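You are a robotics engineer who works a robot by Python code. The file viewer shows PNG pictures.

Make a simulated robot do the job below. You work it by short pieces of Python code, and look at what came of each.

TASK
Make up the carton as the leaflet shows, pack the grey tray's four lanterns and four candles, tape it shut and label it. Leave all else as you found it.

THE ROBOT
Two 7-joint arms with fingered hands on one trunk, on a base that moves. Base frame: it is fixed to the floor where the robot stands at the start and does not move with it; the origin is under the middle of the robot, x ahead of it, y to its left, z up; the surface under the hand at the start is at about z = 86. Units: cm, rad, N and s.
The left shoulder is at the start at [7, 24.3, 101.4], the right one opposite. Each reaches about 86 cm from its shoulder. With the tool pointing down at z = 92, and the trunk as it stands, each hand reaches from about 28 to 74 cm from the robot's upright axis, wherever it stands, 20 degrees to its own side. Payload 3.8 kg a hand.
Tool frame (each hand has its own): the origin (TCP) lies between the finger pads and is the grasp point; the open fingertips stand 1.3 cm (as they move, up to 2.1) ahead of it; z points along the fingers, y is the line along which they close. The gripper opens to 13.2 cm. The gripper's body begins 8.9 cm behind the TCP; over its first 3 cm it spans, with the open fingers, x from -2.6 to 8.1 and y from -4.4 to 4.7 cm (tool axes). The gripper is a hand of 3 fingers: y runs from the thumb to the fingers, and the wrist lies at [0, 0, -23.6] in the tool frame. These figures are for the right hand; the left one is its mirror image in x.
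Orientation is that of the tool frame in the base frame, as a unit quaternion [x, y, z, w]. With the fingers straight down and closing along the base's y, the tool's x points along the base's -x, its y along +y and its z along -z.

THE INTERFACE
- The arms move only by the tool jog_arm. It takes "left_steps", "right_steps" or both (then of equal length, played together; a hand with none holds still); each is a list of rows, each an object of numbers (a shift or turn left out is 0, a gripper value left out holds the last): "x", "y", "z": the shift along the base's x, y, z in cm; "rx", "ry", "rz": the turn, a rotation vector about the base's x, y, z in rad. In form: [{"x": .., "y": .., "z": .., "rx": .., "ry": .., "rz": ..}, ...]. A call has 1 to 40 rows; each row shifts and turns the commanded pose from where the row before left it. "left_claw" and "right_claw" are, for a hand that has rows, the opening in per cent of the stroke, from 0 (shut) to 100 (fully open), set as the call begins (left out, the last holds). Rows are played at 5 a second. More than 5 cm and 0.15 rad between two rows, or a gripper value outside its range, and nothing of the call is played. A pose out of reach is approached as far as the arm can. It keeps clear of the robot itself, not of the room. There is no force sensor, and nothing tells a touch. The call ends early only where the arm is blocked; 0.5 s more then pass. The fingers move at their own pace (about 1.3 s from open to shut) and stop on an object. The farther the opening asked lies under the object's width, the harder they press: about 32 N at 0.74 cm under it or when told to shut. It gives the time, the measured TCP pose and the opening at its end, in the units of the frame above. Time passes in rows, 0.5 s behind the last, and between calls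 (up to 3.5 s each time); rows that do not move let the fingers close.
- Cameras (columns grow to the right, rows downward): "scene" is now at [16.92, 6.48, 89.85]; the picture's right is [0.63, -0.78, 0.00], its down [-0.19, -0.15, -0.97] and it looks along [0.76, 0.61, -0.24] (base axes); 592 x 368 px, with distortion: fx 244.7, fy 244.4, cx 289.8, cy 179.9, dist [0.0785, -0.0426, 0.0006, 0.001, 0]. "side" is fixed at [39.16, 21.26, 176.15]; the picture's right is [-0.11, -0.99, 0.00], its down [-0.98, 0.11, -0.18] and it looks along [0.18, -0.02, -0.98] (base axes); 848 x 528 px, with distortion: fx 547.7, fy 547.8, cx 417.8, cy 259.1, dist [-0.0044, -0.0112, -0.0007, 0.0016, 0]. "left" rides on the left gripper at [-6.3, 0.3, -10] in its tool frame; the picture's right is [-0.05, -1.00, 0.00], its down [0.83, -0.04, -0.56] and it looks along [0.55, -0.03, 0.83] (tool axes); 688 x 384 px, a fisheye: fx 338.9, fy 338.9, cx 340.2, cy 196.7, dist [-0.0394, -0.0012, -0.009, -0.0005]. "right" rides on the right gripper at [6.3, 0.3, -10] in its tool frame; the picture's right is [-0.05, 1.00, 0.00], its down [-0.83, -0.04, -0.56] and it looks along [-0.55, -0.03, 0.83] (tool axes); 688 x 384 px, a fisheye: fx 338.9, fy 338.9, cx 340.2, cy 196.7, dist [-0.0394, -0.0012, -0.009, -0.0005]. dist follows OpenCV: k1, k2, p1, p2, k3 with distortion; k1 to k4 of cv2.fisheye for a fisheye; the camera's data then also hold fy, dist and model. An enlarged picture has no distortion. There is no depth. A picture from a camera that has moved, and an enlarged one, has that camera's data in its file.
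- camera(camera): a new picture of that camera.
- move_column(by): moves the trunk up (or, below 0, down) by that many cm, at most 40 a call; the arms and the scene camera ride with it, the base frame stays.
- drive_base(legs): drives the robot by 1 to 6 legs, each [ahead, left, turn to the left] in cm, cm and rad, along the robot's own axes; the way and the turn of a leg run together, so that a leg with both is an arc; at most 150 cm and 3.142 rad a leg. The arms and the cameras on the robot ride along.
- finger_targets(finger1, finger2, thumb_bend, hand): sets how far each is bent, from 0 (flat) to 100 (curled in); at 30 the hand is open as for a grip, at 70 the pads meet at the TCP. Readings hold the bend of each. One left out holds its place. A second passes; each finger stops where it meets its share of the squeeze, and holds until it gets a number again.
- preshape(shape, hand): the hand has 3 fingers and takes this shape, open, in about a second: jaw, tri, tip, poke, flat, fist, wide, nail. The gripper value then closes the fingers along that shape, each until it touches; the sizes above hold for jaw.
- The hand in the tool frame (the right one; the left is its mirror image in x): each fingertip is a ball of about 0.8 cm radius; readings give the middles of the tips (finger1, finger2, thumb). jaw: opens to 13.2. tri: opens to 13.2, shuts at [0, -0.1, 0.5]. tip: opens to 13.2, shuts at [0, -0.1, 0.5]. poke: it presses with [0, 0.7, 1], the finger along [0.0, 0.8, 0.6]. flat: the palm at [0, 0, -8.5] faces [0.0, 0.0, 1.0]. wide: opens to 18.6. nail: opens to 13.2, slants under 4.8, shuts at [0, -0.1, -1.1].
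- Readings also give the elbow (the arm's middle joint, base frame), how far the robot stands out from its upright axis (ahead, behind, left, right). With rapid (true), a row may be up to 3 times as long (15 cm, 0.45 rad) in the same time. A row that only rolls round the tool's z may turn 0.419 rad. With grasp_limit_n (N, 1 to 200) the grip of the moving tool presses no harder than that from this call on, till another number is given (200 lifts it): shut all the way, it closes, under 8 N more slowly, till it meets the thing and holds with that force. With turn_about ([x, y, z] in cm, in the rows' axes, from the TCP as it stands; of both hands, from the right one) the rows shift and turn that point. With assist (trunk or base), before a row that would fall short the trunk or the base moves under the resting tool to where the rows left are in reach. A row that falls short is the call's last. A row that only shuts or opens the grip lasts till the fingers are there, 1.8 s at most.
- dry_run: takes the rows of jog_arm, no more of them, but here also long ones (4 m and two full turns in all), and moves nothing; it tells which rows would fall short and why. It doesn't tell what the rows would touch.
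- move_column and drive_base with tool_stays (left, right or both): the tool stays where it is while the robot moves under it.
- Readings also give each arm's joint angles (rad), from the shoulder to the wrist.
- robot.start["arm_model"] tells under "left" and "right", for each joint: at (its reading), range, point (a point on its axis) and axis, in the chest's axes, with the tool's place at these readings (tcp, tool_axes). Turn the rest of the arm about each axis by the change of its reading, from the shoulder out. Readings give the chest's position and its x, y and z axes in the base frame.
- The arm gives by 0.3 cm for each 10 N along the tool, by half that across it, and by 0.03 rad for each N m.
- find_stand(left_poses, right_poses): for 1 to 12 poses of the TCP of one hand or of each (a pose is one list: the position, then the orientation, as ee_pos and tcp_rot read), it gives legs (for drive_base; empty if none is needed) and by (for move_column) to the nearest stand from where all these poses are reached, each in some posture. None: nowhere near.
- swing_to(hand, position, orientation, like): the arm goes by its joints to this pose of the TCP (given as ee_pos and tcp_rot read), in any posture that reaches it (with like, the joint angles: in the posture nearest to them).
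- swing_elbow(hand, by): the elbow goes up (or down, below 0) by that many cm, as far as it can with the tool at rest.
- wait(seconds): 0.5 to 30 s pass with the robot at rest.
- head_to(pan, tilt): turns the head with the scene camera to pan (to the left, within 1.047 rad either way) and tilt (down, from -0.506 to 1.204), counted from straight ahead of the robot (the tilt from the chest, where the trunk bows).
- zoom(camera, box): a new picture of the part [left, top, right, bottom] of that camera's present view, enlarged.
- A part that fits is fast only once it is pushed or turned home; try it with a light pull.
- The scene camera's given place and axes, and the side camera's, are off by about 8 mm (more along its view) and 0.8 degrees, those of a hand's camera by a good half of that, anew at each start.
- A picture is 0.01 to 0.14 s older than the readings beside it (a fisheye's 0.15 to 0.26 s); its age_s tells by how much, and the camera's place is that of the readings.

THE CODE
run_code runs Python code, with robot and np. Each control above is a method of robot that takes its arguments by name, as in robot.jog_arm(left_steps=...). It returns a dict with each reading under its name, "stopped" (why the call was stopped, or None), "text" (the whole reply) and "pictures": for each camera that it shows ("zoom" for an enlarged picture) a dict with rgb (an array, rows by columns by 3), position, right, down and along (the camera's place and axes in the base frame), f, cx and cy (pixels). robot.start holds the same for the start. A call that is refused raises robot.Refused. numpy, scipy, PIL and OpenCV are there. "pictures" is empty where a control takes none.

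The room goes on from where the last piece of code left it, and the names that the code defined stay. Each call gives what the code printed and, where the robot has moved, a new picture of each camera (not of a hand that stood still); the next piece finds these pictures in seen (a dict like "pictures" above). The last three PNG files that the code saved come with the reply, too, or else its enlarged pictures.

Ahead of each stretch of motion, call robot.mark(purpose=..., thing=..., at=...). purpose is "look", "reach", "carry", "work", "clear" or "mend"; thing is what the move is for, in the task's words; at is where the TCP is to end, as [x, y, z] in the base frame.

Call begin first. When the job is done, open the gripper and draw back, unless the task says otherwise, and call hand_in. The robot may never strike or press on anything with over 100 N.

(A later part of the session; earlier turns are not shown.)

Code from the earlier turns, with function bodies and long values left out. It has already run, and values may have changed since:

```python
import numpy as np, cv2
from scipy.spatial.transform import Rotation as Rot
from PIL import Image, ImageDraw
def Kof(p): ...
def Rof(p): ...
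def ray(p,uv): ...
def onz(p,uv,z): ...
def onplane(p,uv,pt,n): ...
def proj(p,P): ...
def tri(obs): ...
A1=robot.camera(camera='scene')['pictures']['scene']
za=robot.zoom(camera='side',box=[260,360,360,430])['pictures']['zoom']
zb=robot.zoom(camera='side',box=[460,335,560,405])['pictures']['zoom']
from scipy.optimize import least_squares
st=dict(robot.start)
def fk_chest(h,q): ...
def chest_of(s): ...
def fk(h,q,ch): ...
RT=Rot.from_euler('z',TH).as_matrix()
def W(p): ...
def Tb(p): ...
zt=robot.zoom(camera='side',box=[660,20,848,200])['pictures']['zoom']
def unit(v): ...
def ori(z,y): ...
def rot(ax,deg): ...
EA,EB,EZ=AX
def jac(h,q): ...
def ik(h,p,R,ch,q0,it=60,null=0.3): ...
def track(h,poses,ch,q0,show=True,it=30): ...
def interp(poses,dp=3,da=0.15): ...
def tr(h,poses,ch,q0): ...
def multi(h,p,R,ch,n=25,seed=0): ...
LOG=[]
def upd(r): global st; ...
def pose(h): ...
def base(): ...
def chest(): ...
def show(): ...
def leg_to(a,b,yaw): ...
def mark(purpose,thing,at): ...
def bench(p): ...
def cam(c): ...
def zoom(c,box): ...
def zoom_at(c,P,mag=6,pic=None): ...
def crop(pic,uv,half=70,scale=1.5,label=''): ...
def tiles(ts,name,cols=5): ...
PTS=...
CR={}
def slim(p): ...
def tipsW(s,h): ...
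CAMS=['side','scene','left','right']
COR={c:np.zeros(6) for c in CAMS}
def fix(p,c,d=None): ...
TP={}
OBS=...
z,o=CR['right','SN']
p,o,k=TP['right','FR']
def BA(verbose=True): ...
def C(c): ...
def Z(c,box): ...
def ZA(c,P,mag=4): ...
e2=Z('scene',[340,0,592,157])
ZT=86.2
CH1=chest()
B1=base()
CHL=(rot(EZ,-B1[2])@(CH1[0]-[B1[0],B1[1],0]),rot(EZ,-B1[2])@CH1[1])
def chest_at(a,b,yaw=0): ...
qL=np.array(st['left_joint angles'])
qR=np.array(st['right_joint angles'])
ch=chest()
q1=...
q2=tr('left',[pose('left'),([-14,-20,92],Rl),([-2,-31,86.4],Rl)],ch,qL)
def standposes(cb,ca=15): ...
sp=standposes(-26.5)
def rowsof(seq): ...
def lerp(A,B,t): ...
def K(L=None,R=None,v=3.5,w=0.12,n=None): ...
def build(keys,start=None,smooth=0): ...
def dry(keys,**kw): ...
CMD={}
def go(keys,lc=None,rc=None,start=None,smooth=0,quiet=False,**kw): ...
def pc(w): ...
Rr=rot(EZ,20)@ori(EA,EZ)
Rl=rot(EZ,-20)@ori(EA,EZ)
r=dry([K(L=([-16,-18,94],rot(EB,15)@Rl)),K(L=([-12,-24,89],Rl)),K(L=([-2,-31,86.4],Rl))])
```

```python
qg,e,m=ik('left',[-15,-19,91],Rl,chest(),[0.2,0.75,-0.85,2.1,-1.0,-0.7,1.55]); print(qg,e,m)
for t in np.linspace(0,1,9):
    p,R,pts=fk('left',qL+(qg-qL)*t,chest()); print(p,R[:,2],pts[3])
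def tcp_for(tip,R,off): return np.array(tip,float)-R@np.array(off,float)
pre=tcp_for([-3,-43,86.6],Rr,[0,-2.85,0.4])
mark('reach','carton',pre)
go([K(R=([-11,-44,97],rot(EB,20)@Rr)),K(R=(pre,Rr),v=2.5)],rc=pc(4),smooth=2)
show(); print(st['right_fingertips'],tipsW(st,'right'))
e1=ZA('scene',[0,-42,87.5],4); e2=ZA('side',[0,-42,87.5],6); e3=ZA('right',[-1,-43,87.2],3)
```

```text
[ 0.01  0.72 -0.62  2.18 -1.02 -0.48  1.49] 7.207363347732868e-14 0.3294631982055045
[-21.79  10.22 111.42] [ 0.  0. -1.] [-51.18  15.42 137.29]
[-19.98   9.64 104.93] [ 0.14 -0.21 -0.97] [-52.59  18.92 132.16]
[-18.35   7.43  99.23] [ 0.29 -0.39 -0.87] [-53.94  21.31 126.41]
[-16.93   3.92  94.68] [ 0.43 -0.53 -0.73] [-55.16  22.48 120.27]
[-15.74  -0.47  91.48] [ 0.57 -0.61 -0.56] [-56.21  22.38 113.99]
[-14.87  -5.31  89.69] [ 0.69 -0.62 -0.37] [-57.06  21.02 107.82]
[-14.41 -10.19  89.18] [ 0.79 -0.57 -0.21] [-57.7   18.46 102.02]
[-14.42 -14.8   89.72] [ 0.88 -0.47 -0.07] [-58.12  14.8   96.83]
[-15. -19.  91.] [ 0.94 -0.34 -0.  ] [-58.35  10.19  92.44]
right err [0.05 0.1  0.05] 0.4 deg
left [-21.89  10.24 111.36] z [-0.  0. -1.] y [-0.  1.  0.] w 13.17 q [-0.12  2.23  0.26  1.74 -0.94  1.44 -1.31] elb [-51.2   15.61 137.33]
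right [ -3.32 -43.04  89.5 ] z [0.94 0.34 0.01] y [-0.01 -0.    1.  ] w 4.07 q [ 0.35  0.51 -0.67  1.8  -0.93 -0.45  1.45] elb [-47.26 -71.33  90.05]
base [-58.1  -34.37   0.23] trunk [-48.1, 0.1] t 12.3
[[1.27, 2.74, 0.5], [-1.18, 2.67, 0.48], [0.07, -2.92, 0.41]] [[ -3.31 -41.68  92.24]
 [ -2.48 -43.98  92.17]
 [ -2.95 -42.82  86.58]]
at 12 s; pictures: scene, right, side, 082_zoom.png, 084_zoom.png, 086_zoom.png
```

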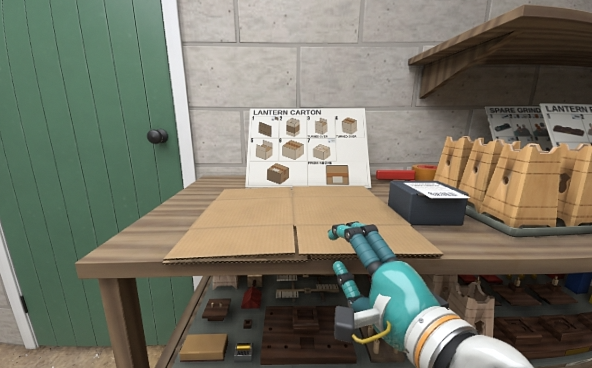

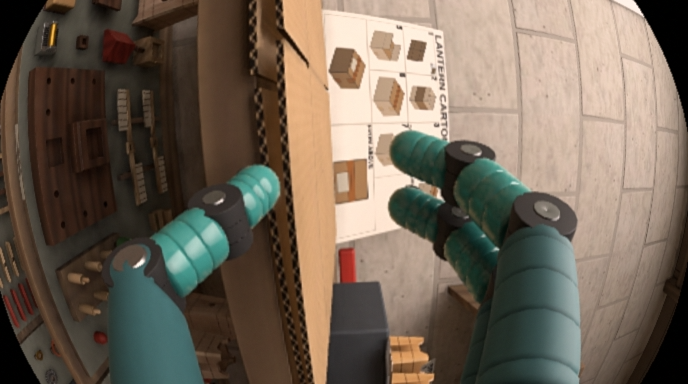

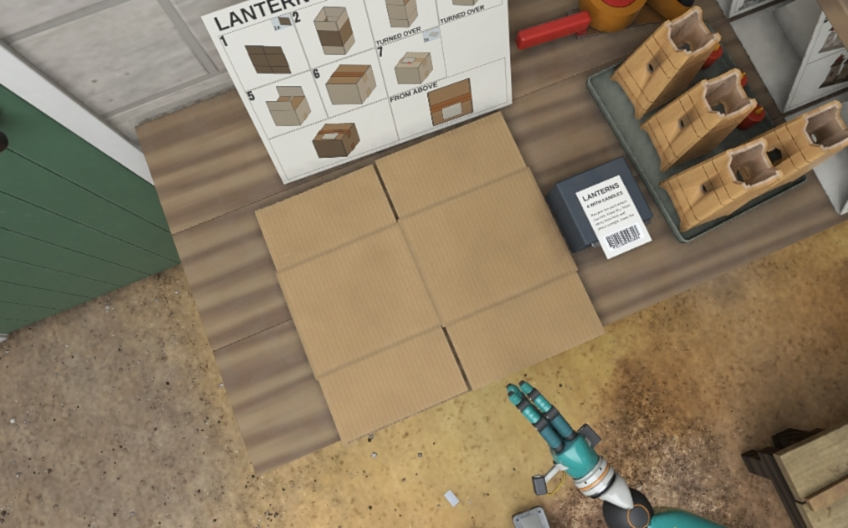

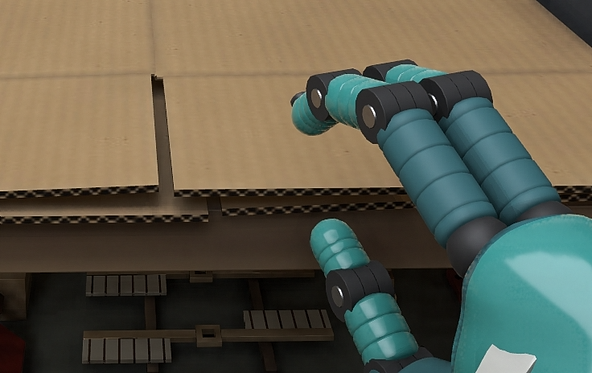

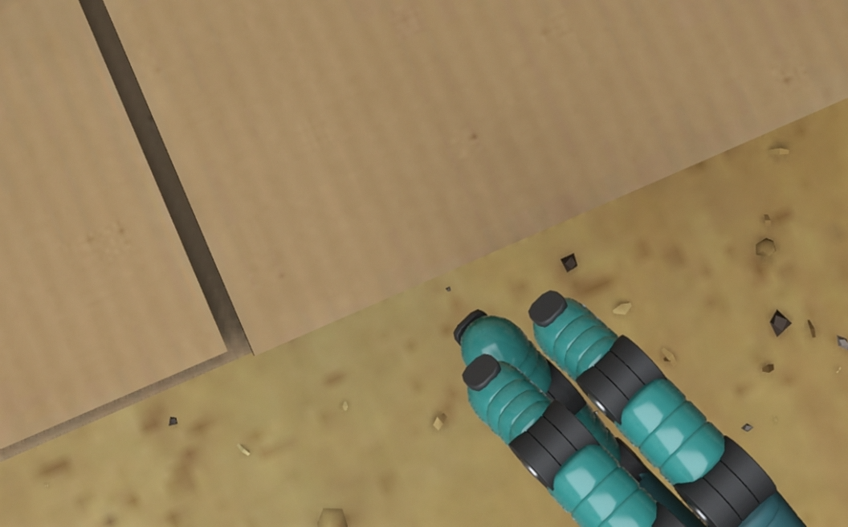

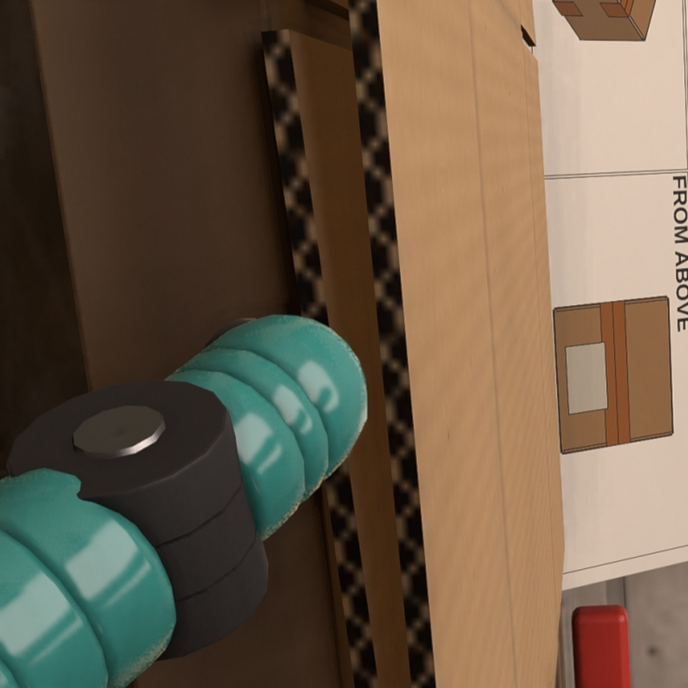

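```python
def overlay(p,name,pts=(),lines=(),balls=(),scale=1):
    im=Image.fromarray(np.asarray(p['rgb']).astype('uint8'))
    if scale!=1: im=im.resize((int(im.size[0]*scale),int(im.size[1]*scale)),Image.BICUBIC)
    d=ImageDraw.Draw(im)
    for P in pts:
        u,v=proj(p,P)*scale; d.line([(u-5,v),(u+5,v)],fill=(255,0,0)); d.line([(u,v-5),(u,v+5)],fill=(255,0,0))
    for A,B in lines:
        Q=np.linspace(np.array(A,float),np.array(B,float),12); Q=Q[(Q-p['position'])@p['along']>1]
        if len(Q)>1: d.line([tuple(x) for x in proj(p,Q)*scale],fill=(0,255,0))
    for P in balls:
        u,v=proj(p,P)*scale; r_=p['f']*0.8/((np.array(P)-p['position'])@p['along'])*scale; d.ellipse([u-r_,v-r_,u+r_,v+r_],outline=(255,255,0))
    im.save(name)
ln=[([-0.45,-37,87.75],[-0.3,-60,87.77])]
for p,n in((e1,'o1.png'),(e2,'o2.png'),(e3,'o3.png')): overlay(p,n,lines=ln,balls=tipsW(st,'right'))
print('upper top',onplane(e3,[(377,0),(433,680)],[-0.45,0,0],EA),'upper bottom',onplane(e3,[(349,0),(404,680)],[-0.45,0,0],EA),'lower top',onplane(e3,[(289,31),(373,680)],[-0.05,0,0],EA))
print(onz(e2,[(254,355),(570,217),(846,99)],87.7), onz(e1,[(174,190),(400,187)],87.7))
```

```text
upper top [[ -0.45 -38.86  87.53]
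 [ -0.45 -47.55  87.51]] upper bottom [[ -0.45 -38.85  87.2 ]
 [ -0.45 -47.53  87.12]] lower top [[ -0.05 -39.12  86.36]
 [ -0.05 -47.71  86.61]]
[[ -0.47 -36.85  87.7 ]
 [ -0.36 -46.06  87.7 ]
 [ -0.31 -54.2   87.7 ]] [[ -0.38 -36.87  87.7 ]
 [ -0.21 -46.15  87.7 ]]
at 12 s; pictures: o1.png, o2.png, o3.png
```

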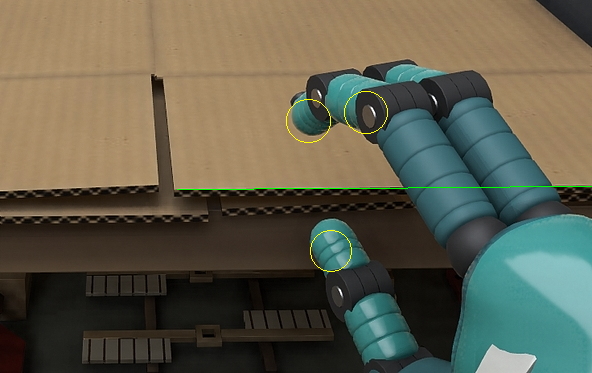

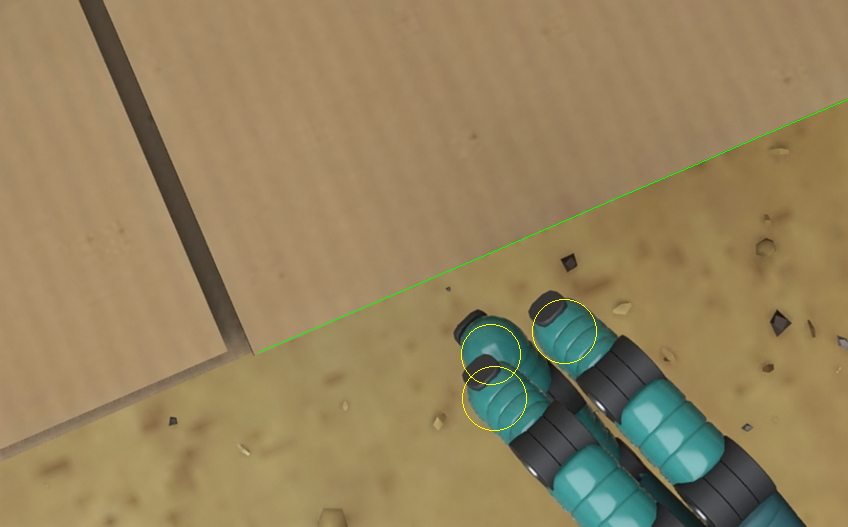

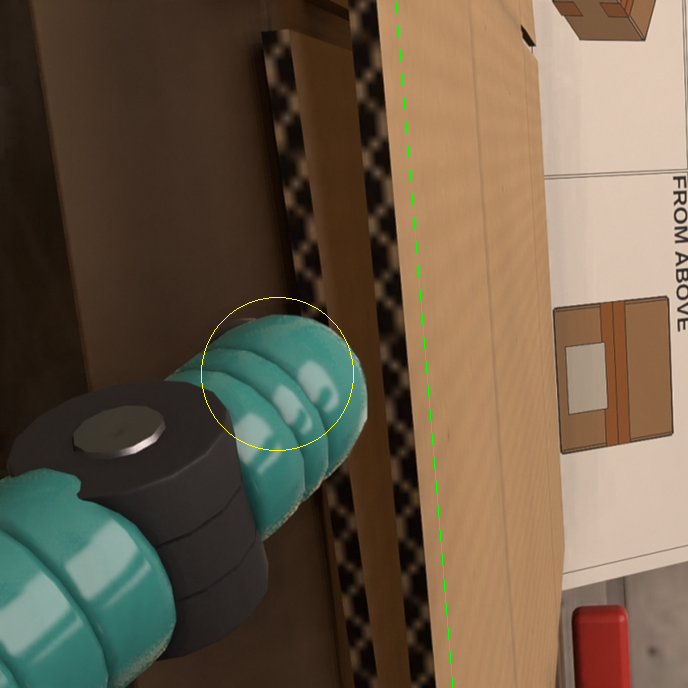

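```python
off=[0.07,-2.92,0.41]
T=lambda a,z,b=-42.8:(tcp_for([a,b,z],Rr,off),Rr)
mark('work','carton',T(0.3,88.9)[0])
go([K(R=T(-1.3,86.4),n=2),K(R=T(-0.85,86.4),n=2),K(R=T(-0.8,86.9),n=2),K(R=T(-0.55,87.6),n=2),K(R=T(0.3,88.9),n=3)])
print(tipsW(st,'right'))
e1=ZA('scene',[0,-38,87.5],2.2); e3=ZA('right',[-1,-43,88.2],2)
```

```text
right err [-0.07  0.05 -0.04] 0.3 deg
[[ -0.08 -41.6   94.52]
 [  0.74 -43.9   94.44]
 [  0.22 -42.75  88.86]]
at 15 s; pictures: scene, right, side, 090_zoom.png, 092_zoom.png
```

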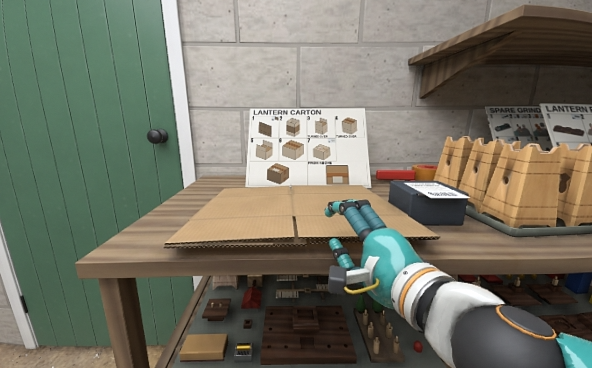

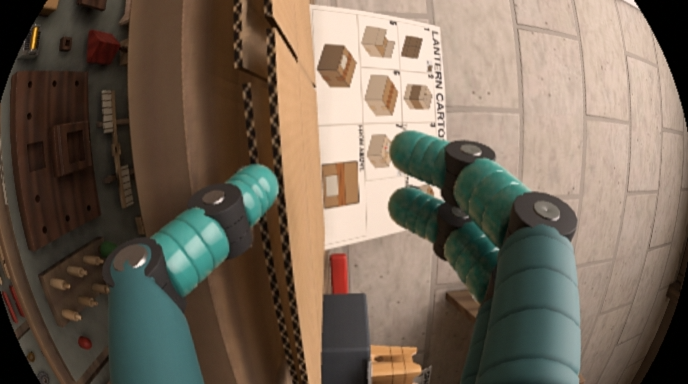

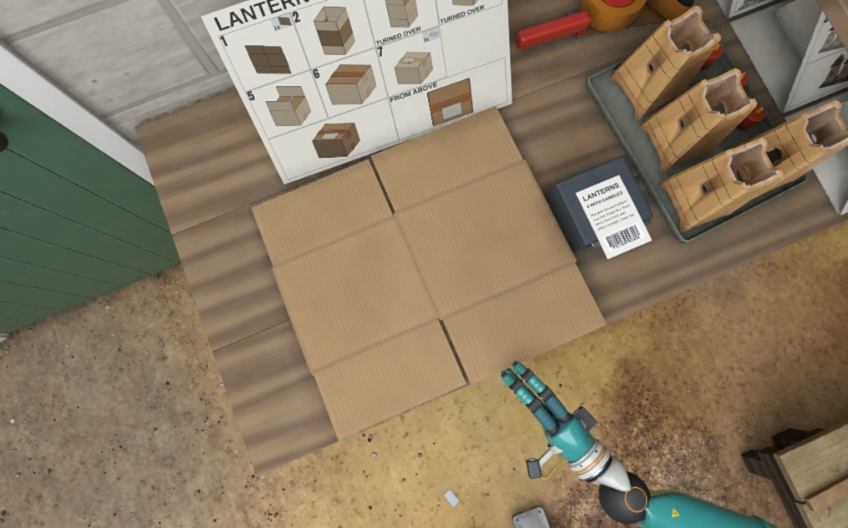

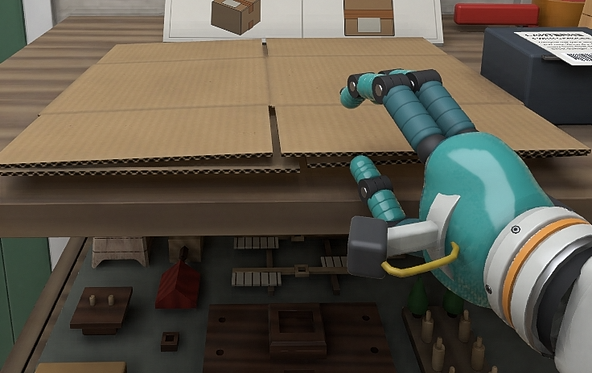

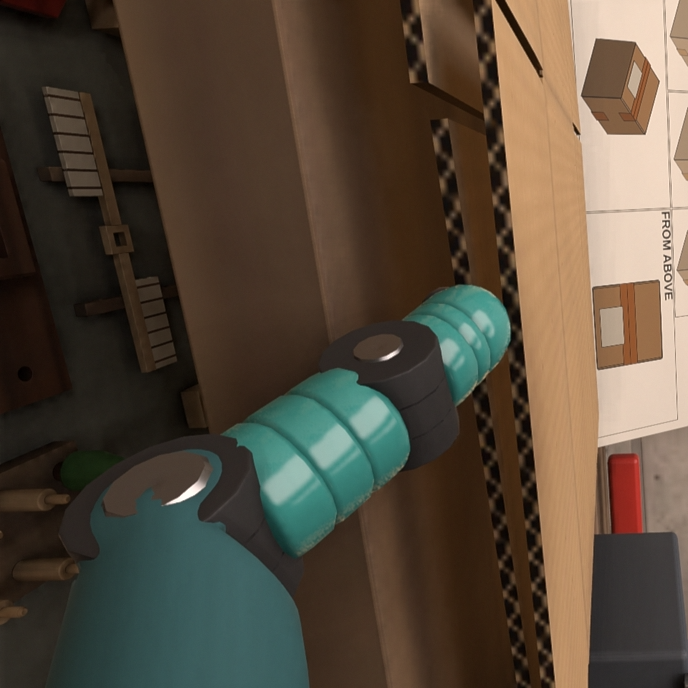

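```python
e1=ZA('scene',[0.5,-41,89],6); e3=ZA('right',[0.8,-43,89.2],5); e2=Z('side',[330,90,540,220])
sd=C('side'); scn=C('scene')
print('far edge',onz(sd,[(252,206),(371,158),(497,108)],87.3))
```

```text
far edge [[ 41.32 -14.35  87.3 ]
 [ 41.73 -36.01  87.3 ]
 [ 42.04 -59.69  87.3 ]]
at 15 s; pictures: 095_zoom.png, 097_zoom.png, 098_zoom.png
```

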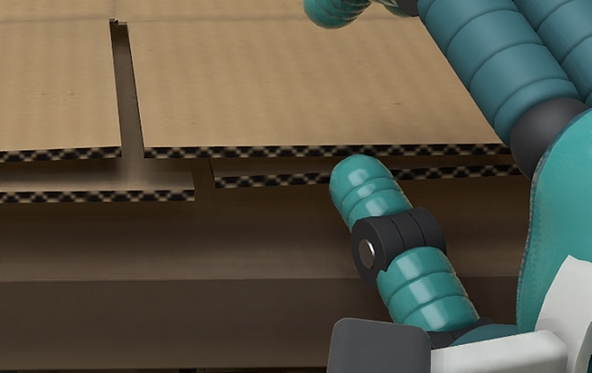

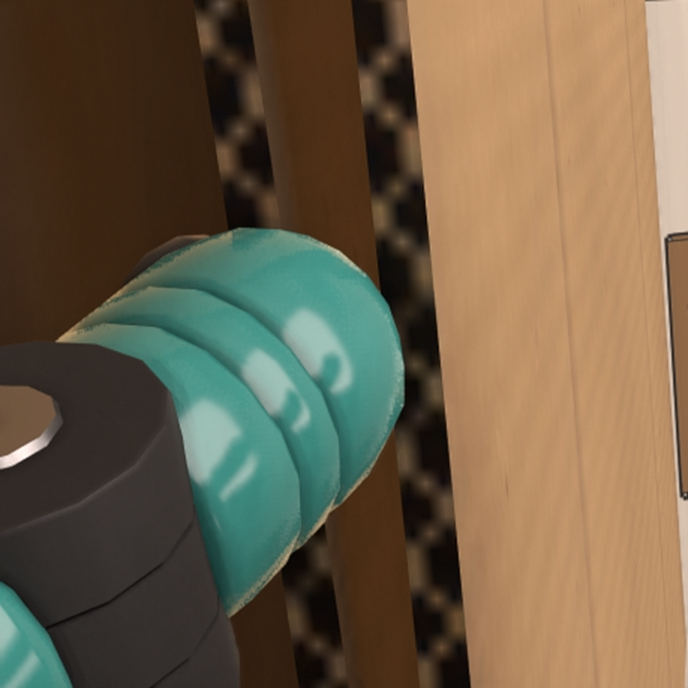

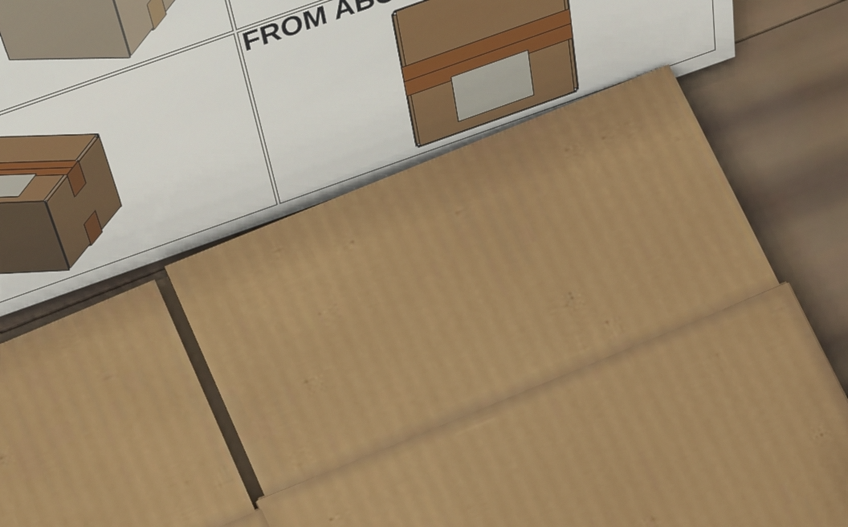

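```python
def quatW(R): return [float(x) for x in Rot.from_matrix(RT@R).as_quat()]
def qnow(h): return np.array(st[h+'_joint angles'])
def swing(h,p,R,like=None):
    a=dict(hand=h,position=[float(x) for x in W(p)],orientation=quatW(R))
    if like is not None: a['like']=[float(x) for x in like]
    return upd(robot.swing_to(**a))
Rp=rot(EZ,-30)@rot(EB,52)@ori(EA,EZ)
pg=np.array([4,-25,97])
qg,e,m=ik('left',pg,Rp,chest(),[0.9,0.95,-1.1,1.6,0.5,-0.8,0.5],null=0.05); print(qg,e,m)
for t in np.linspace(0,1,7):
    p,R,pts=fk('left',qnow('left')+(qg-qnow('left'))*t,chest()); print(p,R[:,2],pts[3])
tr('left',[(pg,Rp),([8,-29,86],Rp),([0,-29,86],Rp),([-12,-30,93],rot(EZ,-10)@ori(EA,EZ)),([-2,-38,86],ori(EA,EZ)),([-2,-29,86],Rl)],chest(),qg)
```

```text
[ 1.29  0.82 -1.    1.59  1.07 -1.08  0.52] 5.246580178140025e-14 0.9233498370505766
[-21.85  10.27 111.36] [-0.  0. -1.] [-51.2   15.5  137.17]
[-13.76   4.36 113.95] [ 0.41 -0.53 -0.74] [-53.3   19.55 131.16]
[ -5.21   3.59 120.14] [ 0.72 -0.65 -0.23] [-52.05  21.66 124.17]
[  2.85   5.59 121.32] [ 0.89 -0.44  0.07] [-47.66  21.34 117.8 ]
[  9.78   2.24 114.74] [ 0.97 -0.25 -0.04] [-41.1   18.37 113.44]
[ 11.45 -10.08 104.86] [ 0.87 -0.26 -0.41] [-33.87  12.85 111.9 ]
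[  4. -25.  97.] [ 0.53 -0.31 -0.79] [-27.64   5.22 113.26]
l [  8. -29.  86.] q [ 1.23  0.57 -1.09  1.22  0.97 -0.87  0.42] maxerr 0.0 minmarg 0.97 elbow [-26.36  -1.49 108.04]
l [  0. -29.  86.] q [ 1.12  0.7  -1.1   1.63  0.78 -0.99  0.7 ] maxerr 0.0 minmarg 0.88 elbow [-28.78   3.34 106.78]
l [-12. -30.  93.] q [ 0.4   0.47 -1.01  2.07 -0.98 -1.07  1.34] maxerr 0.0 minmarg 0.42 elbow [-46.26   1.72  89.64]
l [ -2. -38.  86.] q [ 0.61  0.05 -0.96  1.31 -1.18 -1.07  1.62] maxerr 0.0 minmarg 0.45 elbow [-40.94 -12.6   89.87]
l [ -2. -29.  86.] q [ 0.51  0.49 -0.9   1.63 -1.12 -0.6   1.74] maxerr 0.0 minmarg 0.61 elbow [-42.71   1.97  91.31]
at 15 s; pictures: none, as the robot has not moved
```

```python
mark('reach','carton',pg)
r=swing('left',pg,Rp,qg)
r=upd(robot.preshape(shape='flat',hand='left'))
show(); print(st['left_fingertips'],st['left_bend'],tipsW(st,'left'))
e1=Z('scene',[180,130,420,280])
```

```text
left [  4.   -24.97  96.97] z [ 0.53 -0.31 -0.79] y [ 0.68 -0.4   0.62] w 0.0 q [ 1.26  0.81 -0.97  1.59  1.05 -1.1   0.5 ] elb [-27.63   5.09 112.69]
right [ -0.11 -42.98  91.75] z [ 0.94  0.34 -0.01] y [ 0.01 -0.    1.  ] w 4.01 q [ 0.47  0.55 -0.7   1.77 -0.79 -0.5   1.41] elb [-43.61 -72.12  91.8 ]
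base [-58.1  -34.37   0.23] trunk [-48.1, 0.1] t 19.8
[[-1.3, 2.37, 1.59], [1.2, 2.36, 1.62], [-0.04, 2.19, 0.14]] [56.0, 56.0, 22.0] [[  5.81 -27.52  97.17]
 [  7.08 -25.36  97.15]
 [  5.55 -25.91  98.21]]
at 20 s; pictures: scene, left, side, 103_zoom.png
```

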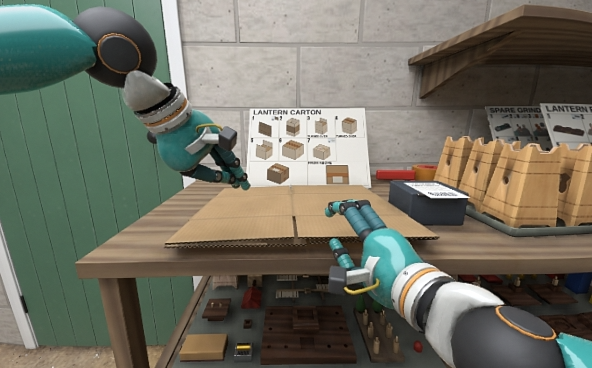

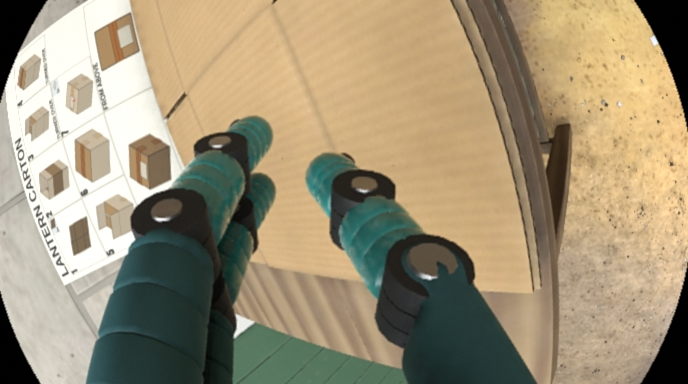

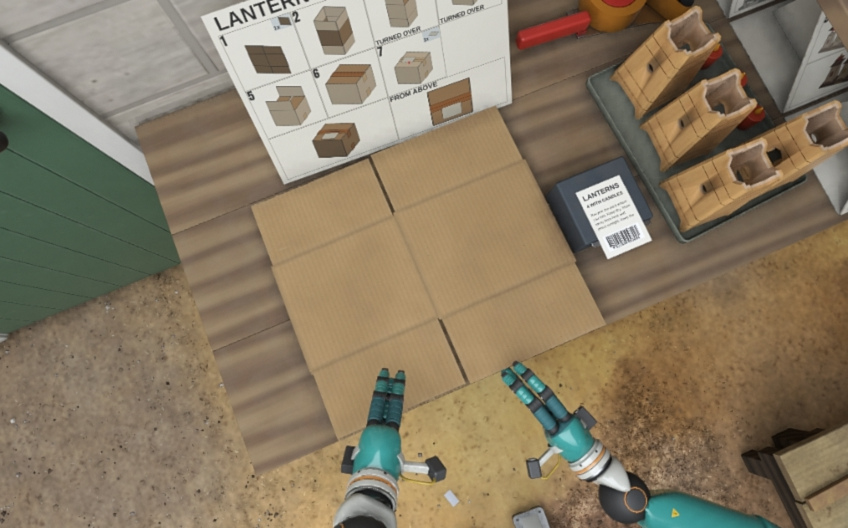

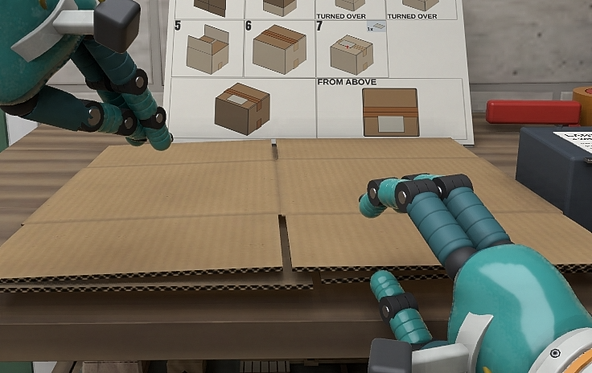

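```python
r=robot.camera(camera='left'); print(r['text']); upd(r)
lp=fix(bench(r['pictures']['left']),'left'); overlay(lp,'o1.png',balls=tipsW(st,'left'))
e1=ZA('scene',[4,-25,99],5); overlay(e1,'o2.png',balls=tipsW(st,'left'))
print('thumb knuckle',tri([(lp,(432,258)),(e1,(205,245))]))
```

```text
taken
thumb knuckle (array([  0.52, -23.08,  97.97]), [0.07, 0.07])
at 20 s; pictures: o1.png, o2.png
```

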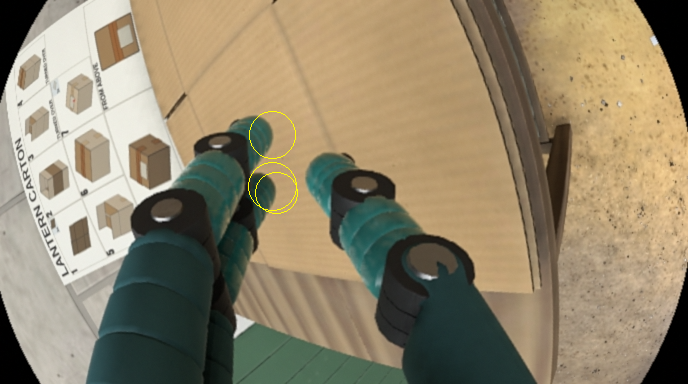

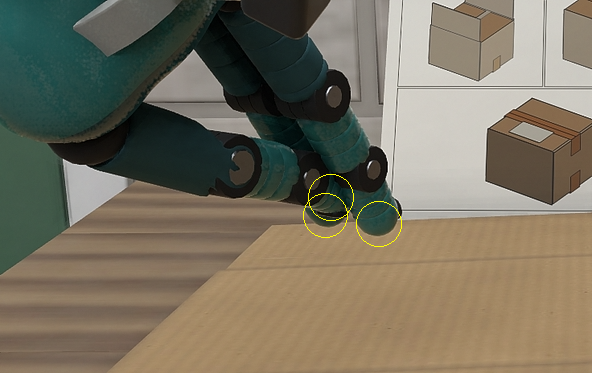

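```python
Rp=rot(EZ,-30)@rot(EB,57)@ori(EA,EZ); offL=[0,2.37,1.6]
TL=lambda a,z,b=-30:(tcp_for([a,b,z],Rp,offL),Rp)
mark('work','carton',TL(11.5,88.25)[0])
go([K(L=TL(12.5,91),v=2.5),K(L=TL(12.5,89.8),n=2),K(L=TL(12.3,89.1),n=2),K(L=TL(11.9,88.6),n=2),K(L=TL(11.4,88.25),n=2)])
print(st['left_fingertips'],tipsW(st,'left'),tipsW(st,'right'))
e1=ZA('scene',[0,-38,88.5],2.6)
```

```text
left err [0.16 0.01 0.24] 0.5 deg
[[-1.19, 2.51, 1.64], [1.2, 2.36, 1.62], [-0.04, 2.19, 0.14]] [[ 11.08 -31.09  88.56]
 [ 12.16 -28.96  88.49]
 [ 10.72 -29.55  89.63]] [[ -0.17 -41.63  94.43]
 [  0.65 -43.94  94.35]
 [  0.22 -42.8   88.62]]
at 23 s; pictures: scene, left, side, 110_zoom.png
```

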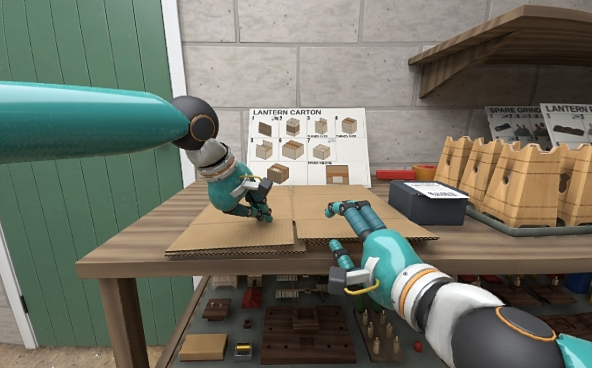

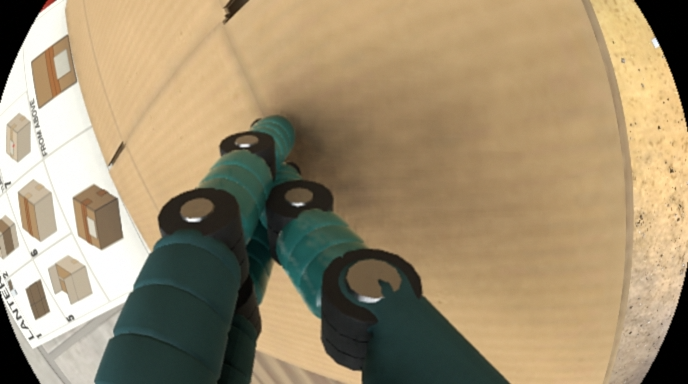

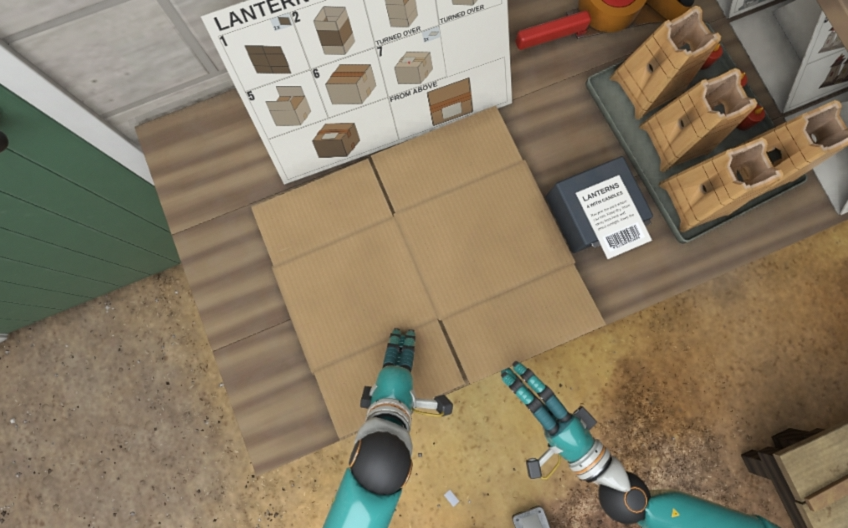

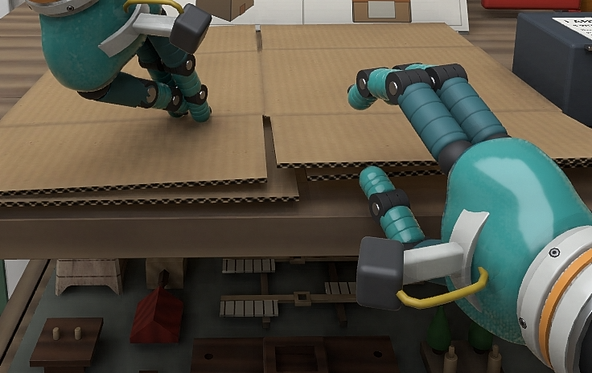

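```python
e1=ZA('scene',[0.5,-41,88.5],6); e3=ZA('right',[0.8,-43,88.8],3); e4=C('right'); Image.fromarray(e4['rgb']).save('o3.png'); overlay(e1,'o1.png',balls=tipsW(st,'right')); overlay(e3,'o2.png',balls=tipsW(st,'right'))
print(st['right_fingertips'],st['right_bend'],pose('right')[0])
```

```text
[[1.27, 2.74, 0.5], [-1.18, 2.67, 0.48], [0.02, -3.07, 0.5]] [58.0, 58.0, 58.0] [ -0.22 -42.99  91.69]
at 23 s; pictures: o3.png, o1.png, o2.png
```

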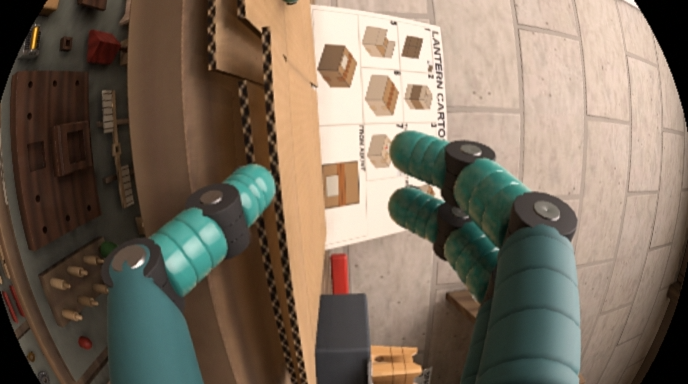

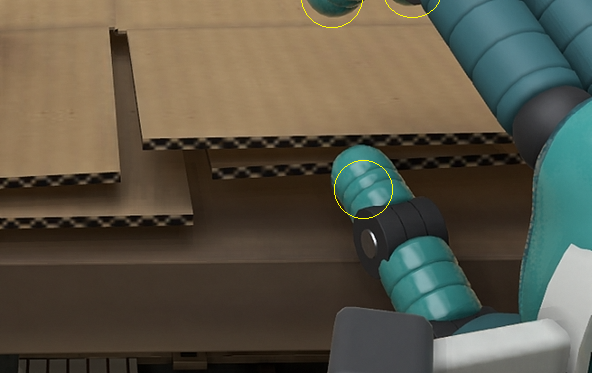

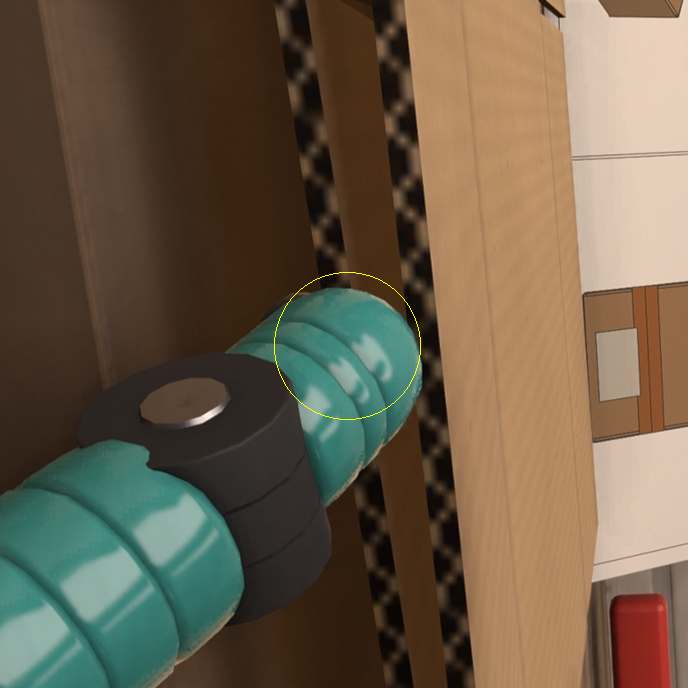

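```python
e5=ZA('right',[0.8,-38,88.5],3); e2=ZA('side',[0.5,-39,88],6)
print('upper top',tri([(e1,(143,138)),(e4,(271,29))]),'bot',tri([(e1,(143,150)),(e4,(263,29))]))
print('lower top',tri([(e1,(212,167)),(e4,(248,81))]),'bot',tri([(e1,(212,179)),(e4,(239,81))]))
print('LL top',tri([(e1,(192,215)),(e4,(219,70))]))
print('ball',tri([(e1,(362,174)),(e3,(349,358))]))
for a in (0.8,1.0): print(onplane(e3,[(432,350),(402,350)],[a,0,0],EA),onplane(e3,[(346,270),(316,270)],[a+.4,0,0],EA))
```

```text
upper top (array([  1.78, -36.71,  89.31]), [0.09, 0.09]) bot (array([  1.62, -36.7 ,  89.01]), [0.09, 0.09])
lower top (array([  2.55, -38.76,  87.99]), [0.07, 0.07]) bot (array([  2.45, -38.74,  87.63]), [0.1, 0.1])
LL top (array([  1.78, -38.17,  86.9 ]), [0.04, 0.04])
ball (array([  2.1 , -43.2 ,  88.05]), [0.09, 0.09])
[[  0.8  -42.99  89.41]
 [  0.8  -42.98  89.06]] [[  1.2  -42.08  88.4 ]
 [  1.2  -42.06  88.05]]
[[  1.   -43.03  89.36]
 [  1.   -43.02  89.01]] [[  1.4  -42.1   88.34]
 [  1.4  -42.09  87.99]]
at 23 s; pictures: 118_zoom.png, 120_zoom.png
```

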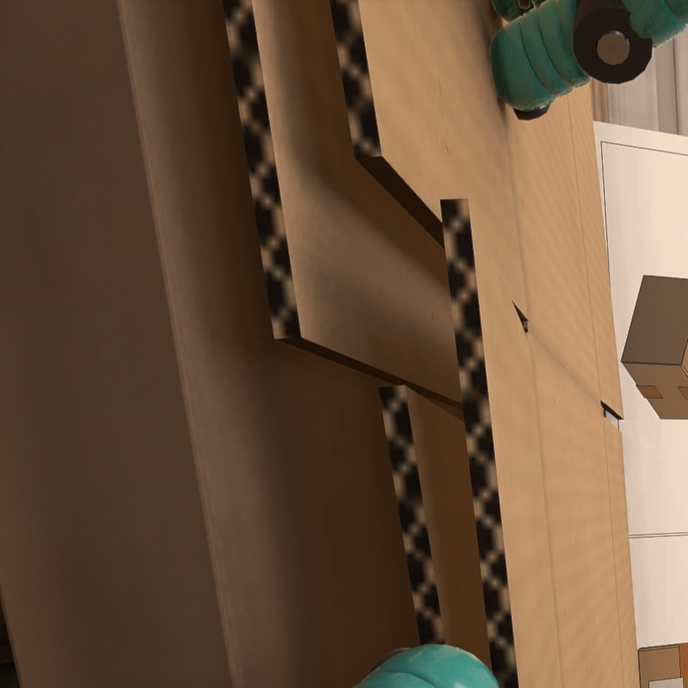

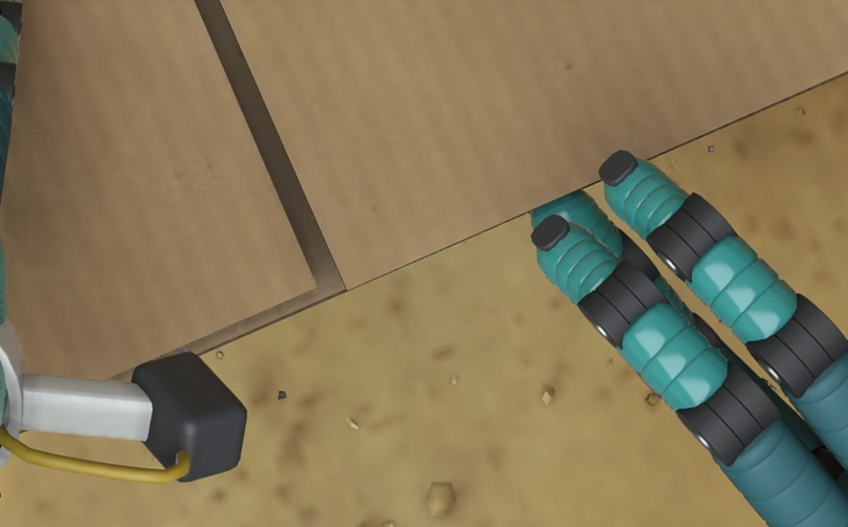

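```python
offR=np.array([0.05,-2.8,0.55])
c0=CMD['right'][0]+CMD['right'][1]@offR; print(c0)
TR=lambda c,pit:(tcp_for(c,rot(EB,pit)@Rr,offR),rot(EB,pit)@Rr)
mark('work','carton',TR(c0+[0.25,0,1.1],30)[0])
go([K(R=TR(c0+[0,0,0.1],10),n=3),K(R=TR(c0+[0.05,0,0.5],20),n=3),K(R=TR(c0+[0.25,0,1.1],30),n=3)],start={'right':CMD['right']})
print(st['right_fingertips'],tipsW(st,'right'))
e1=ZA('scene',[0.5,-41,89],4); e3=ZA('right',[0.8,-42,89.8],2.5); e2=ZA('side',[0.5,-39,88],6)
```

```text
[  0.44 -42.77  89.02]
right err [-0.1   0.23  0.03] 0.1 deg
[[1.27, 2.74, 0.5], [-1.18, 2.67, 0.48], [0.0, -2.85, 0.43]] [[  2.96 -41.41  95.17]
 [  3.63 -43.73  94.7 ]
 [  0.48 -42.63  90.15]]
at 25 s; pictures: scene, right, side, 123_zoom.png, 125_zoom.png, 127_zoom.png
```

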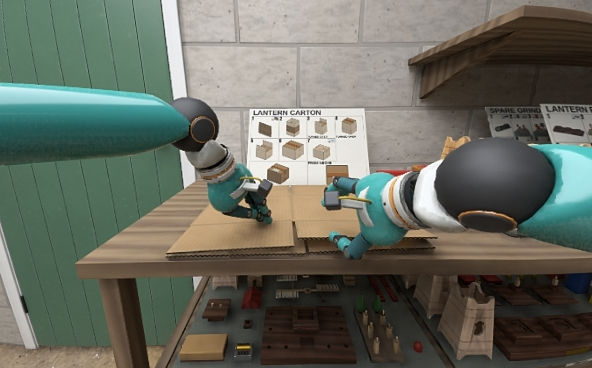

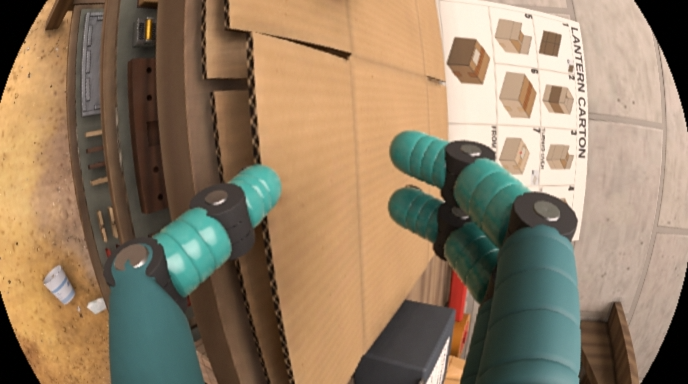

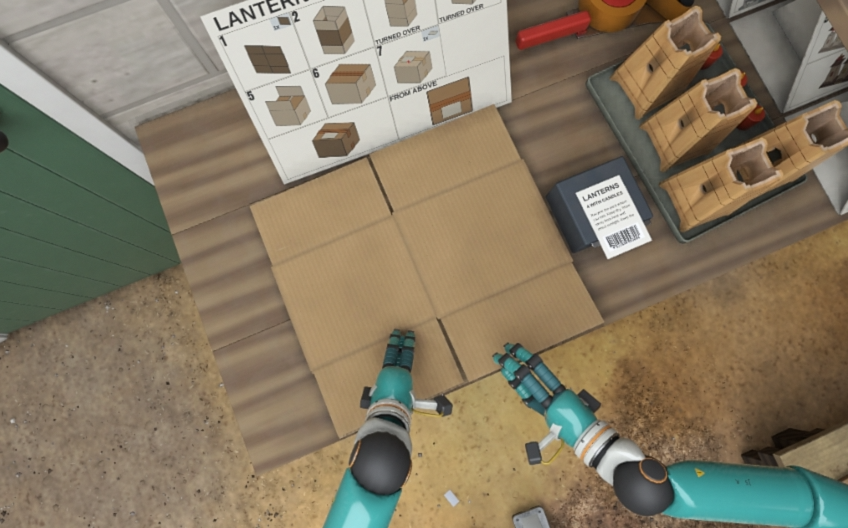

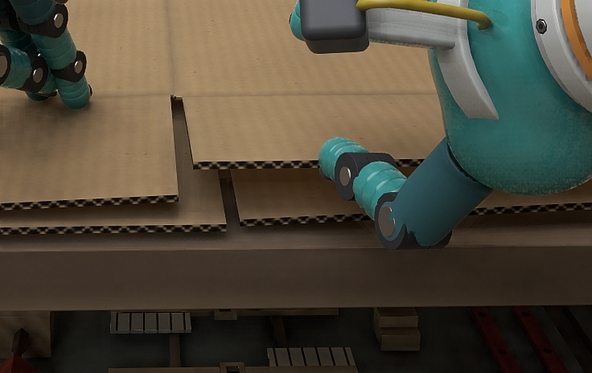

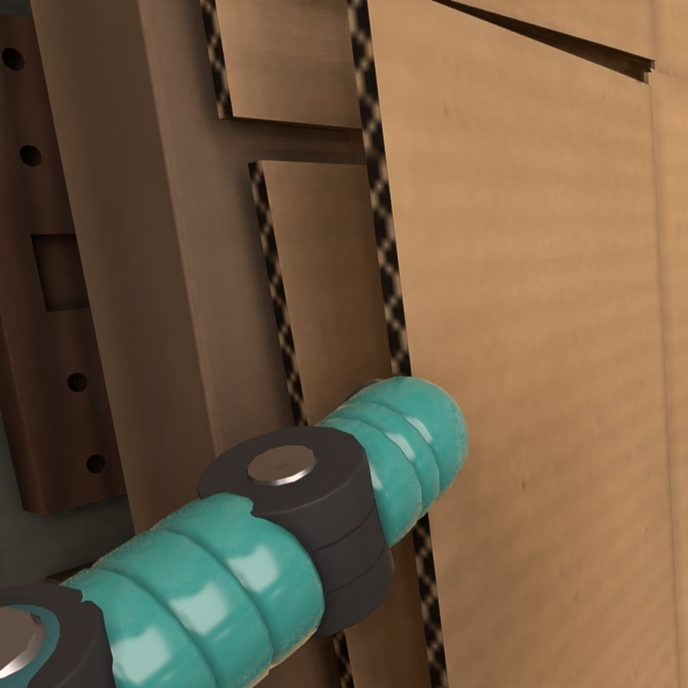

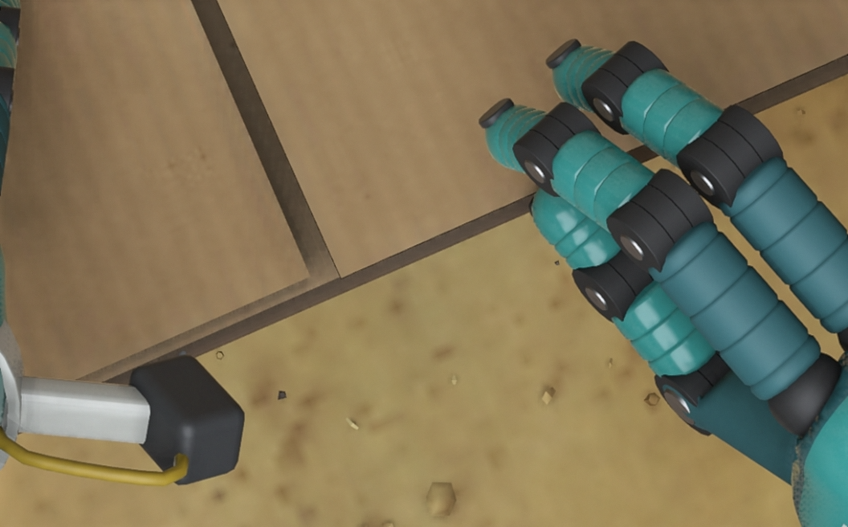

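```python
print('upper top corner',tri([(e2,(341,277)),(e1,(193,162))]))
ua=onz(e2,[(341,277),(520,200),(846,55)],89.3); print(ua)
print(onplane(e3,[(398,270),(380,270),(445,660),(424,660)],[ua[1][0],0,0],EA))
print(onplane(e3,[(304,400),(291,400),(261,161)],[ua[1][0]+0.25,0,0],EA))
print('crease',onz(e1,[(175,96),(400,94)],87.7),tri([(e1,(181,98)),(e3,(650,68))]))
e6=Z('side',[330,90,540,220])
```

```text
upper top corner (array([  1.13, -36.67,  89.9 ]), [0.0, 0.0])
[[  1.09 -36.72  89.3 ]
 [  1.13 -41.83  89.3 ]
 [  1.33 -51.31  89.3 ]]
[[  1.13 -40.6   89.7 ]
 [  1.13 -40.59  89.34]
 [  1.13 -46.65  89.82]
 [  1.13 -46.75  89.36]]
[[  1.38 -42.66  86.97]
 [  1.38 -42.67  86.64]
 [  1.38 -38.84  86.72]]
crease [[ 13.04 -36.14  87.7 ]
 [ 13.22 -48.36  87.7 ]] (array([ 11.1 , -36.42,  88.41]), [0.02, 0.02])
at 25 s; pictures: 129_zoom.png
```

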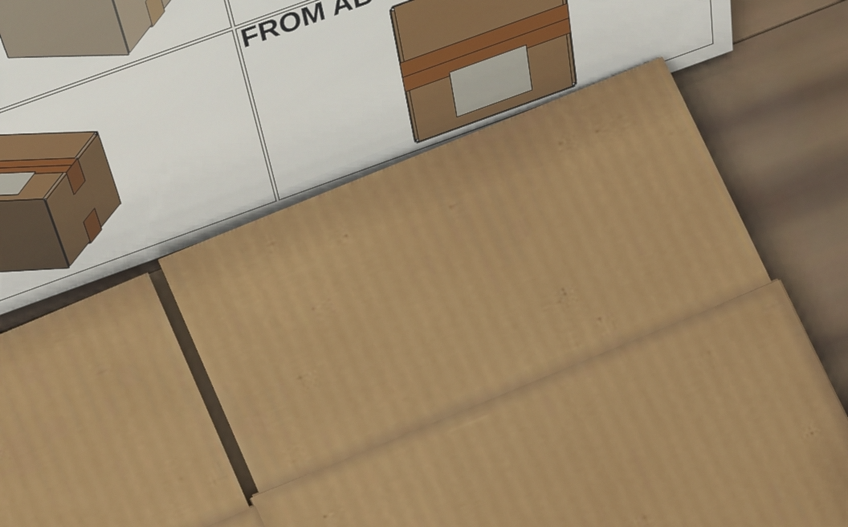

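```python
def ballat(al,d,ha=11.8,hz=87.65,b=-48,o=1.0):
    a_=np.radians(al); return np.array([ha-d*np.cos(a_)-o*np.sin(a_),b,hz+d*np.sin(a_)-o*np.cos(a_)])
Ld=(CMD['left'][0]+[0,0,-0.15],CMD['left'][1])
mark('work','carton flap',TR(ballat(48,9.0),42)[0])
go([K(R=TR([-0.4,-44,89.6],30),n=2),K(R=TR([-0.2,-48,88.45],32),L=Ld,n=3),K(R=TR([2.3,-48,88.5],34),n=3),K(R=TR(ballat(22,9.2),36),n=2),K(R=TR(ballat(35,9.1),39),n=2),K(R=TR(ballat(48,9.0),42),n=3)],start={'left':CMD['left']})
print(st['right_fingertips'],tipsW(st,'right'),tipsW(st,'left'))
e1=ZA('scene',[3,-41,91],3); e2=ZA('side',[5,-42,90],3.5)
```

```text
left err [ 0.08 -0.1  -0.  ] 0.3 deg
right err [-0.05 -0.21 -0.09] 0.3 deg
[[1.27, 2.74, 0.5], [-1.18, 2.67, 0.48], [0.0, -2.85, 0.43]] [[  8.35 -47.08  97.99]
 [  8.92 -49.39  97.39]
 [  4.87 -48.31  93.61]] [[ 10.87 -31.13  88.15]
 [ 12.08 -29.07  88.08]
 [ 10.69 -29.64  89.19]]
at 28 s; pictures: scene, right, side, 132_zoom.png, 134_zoom.png
```

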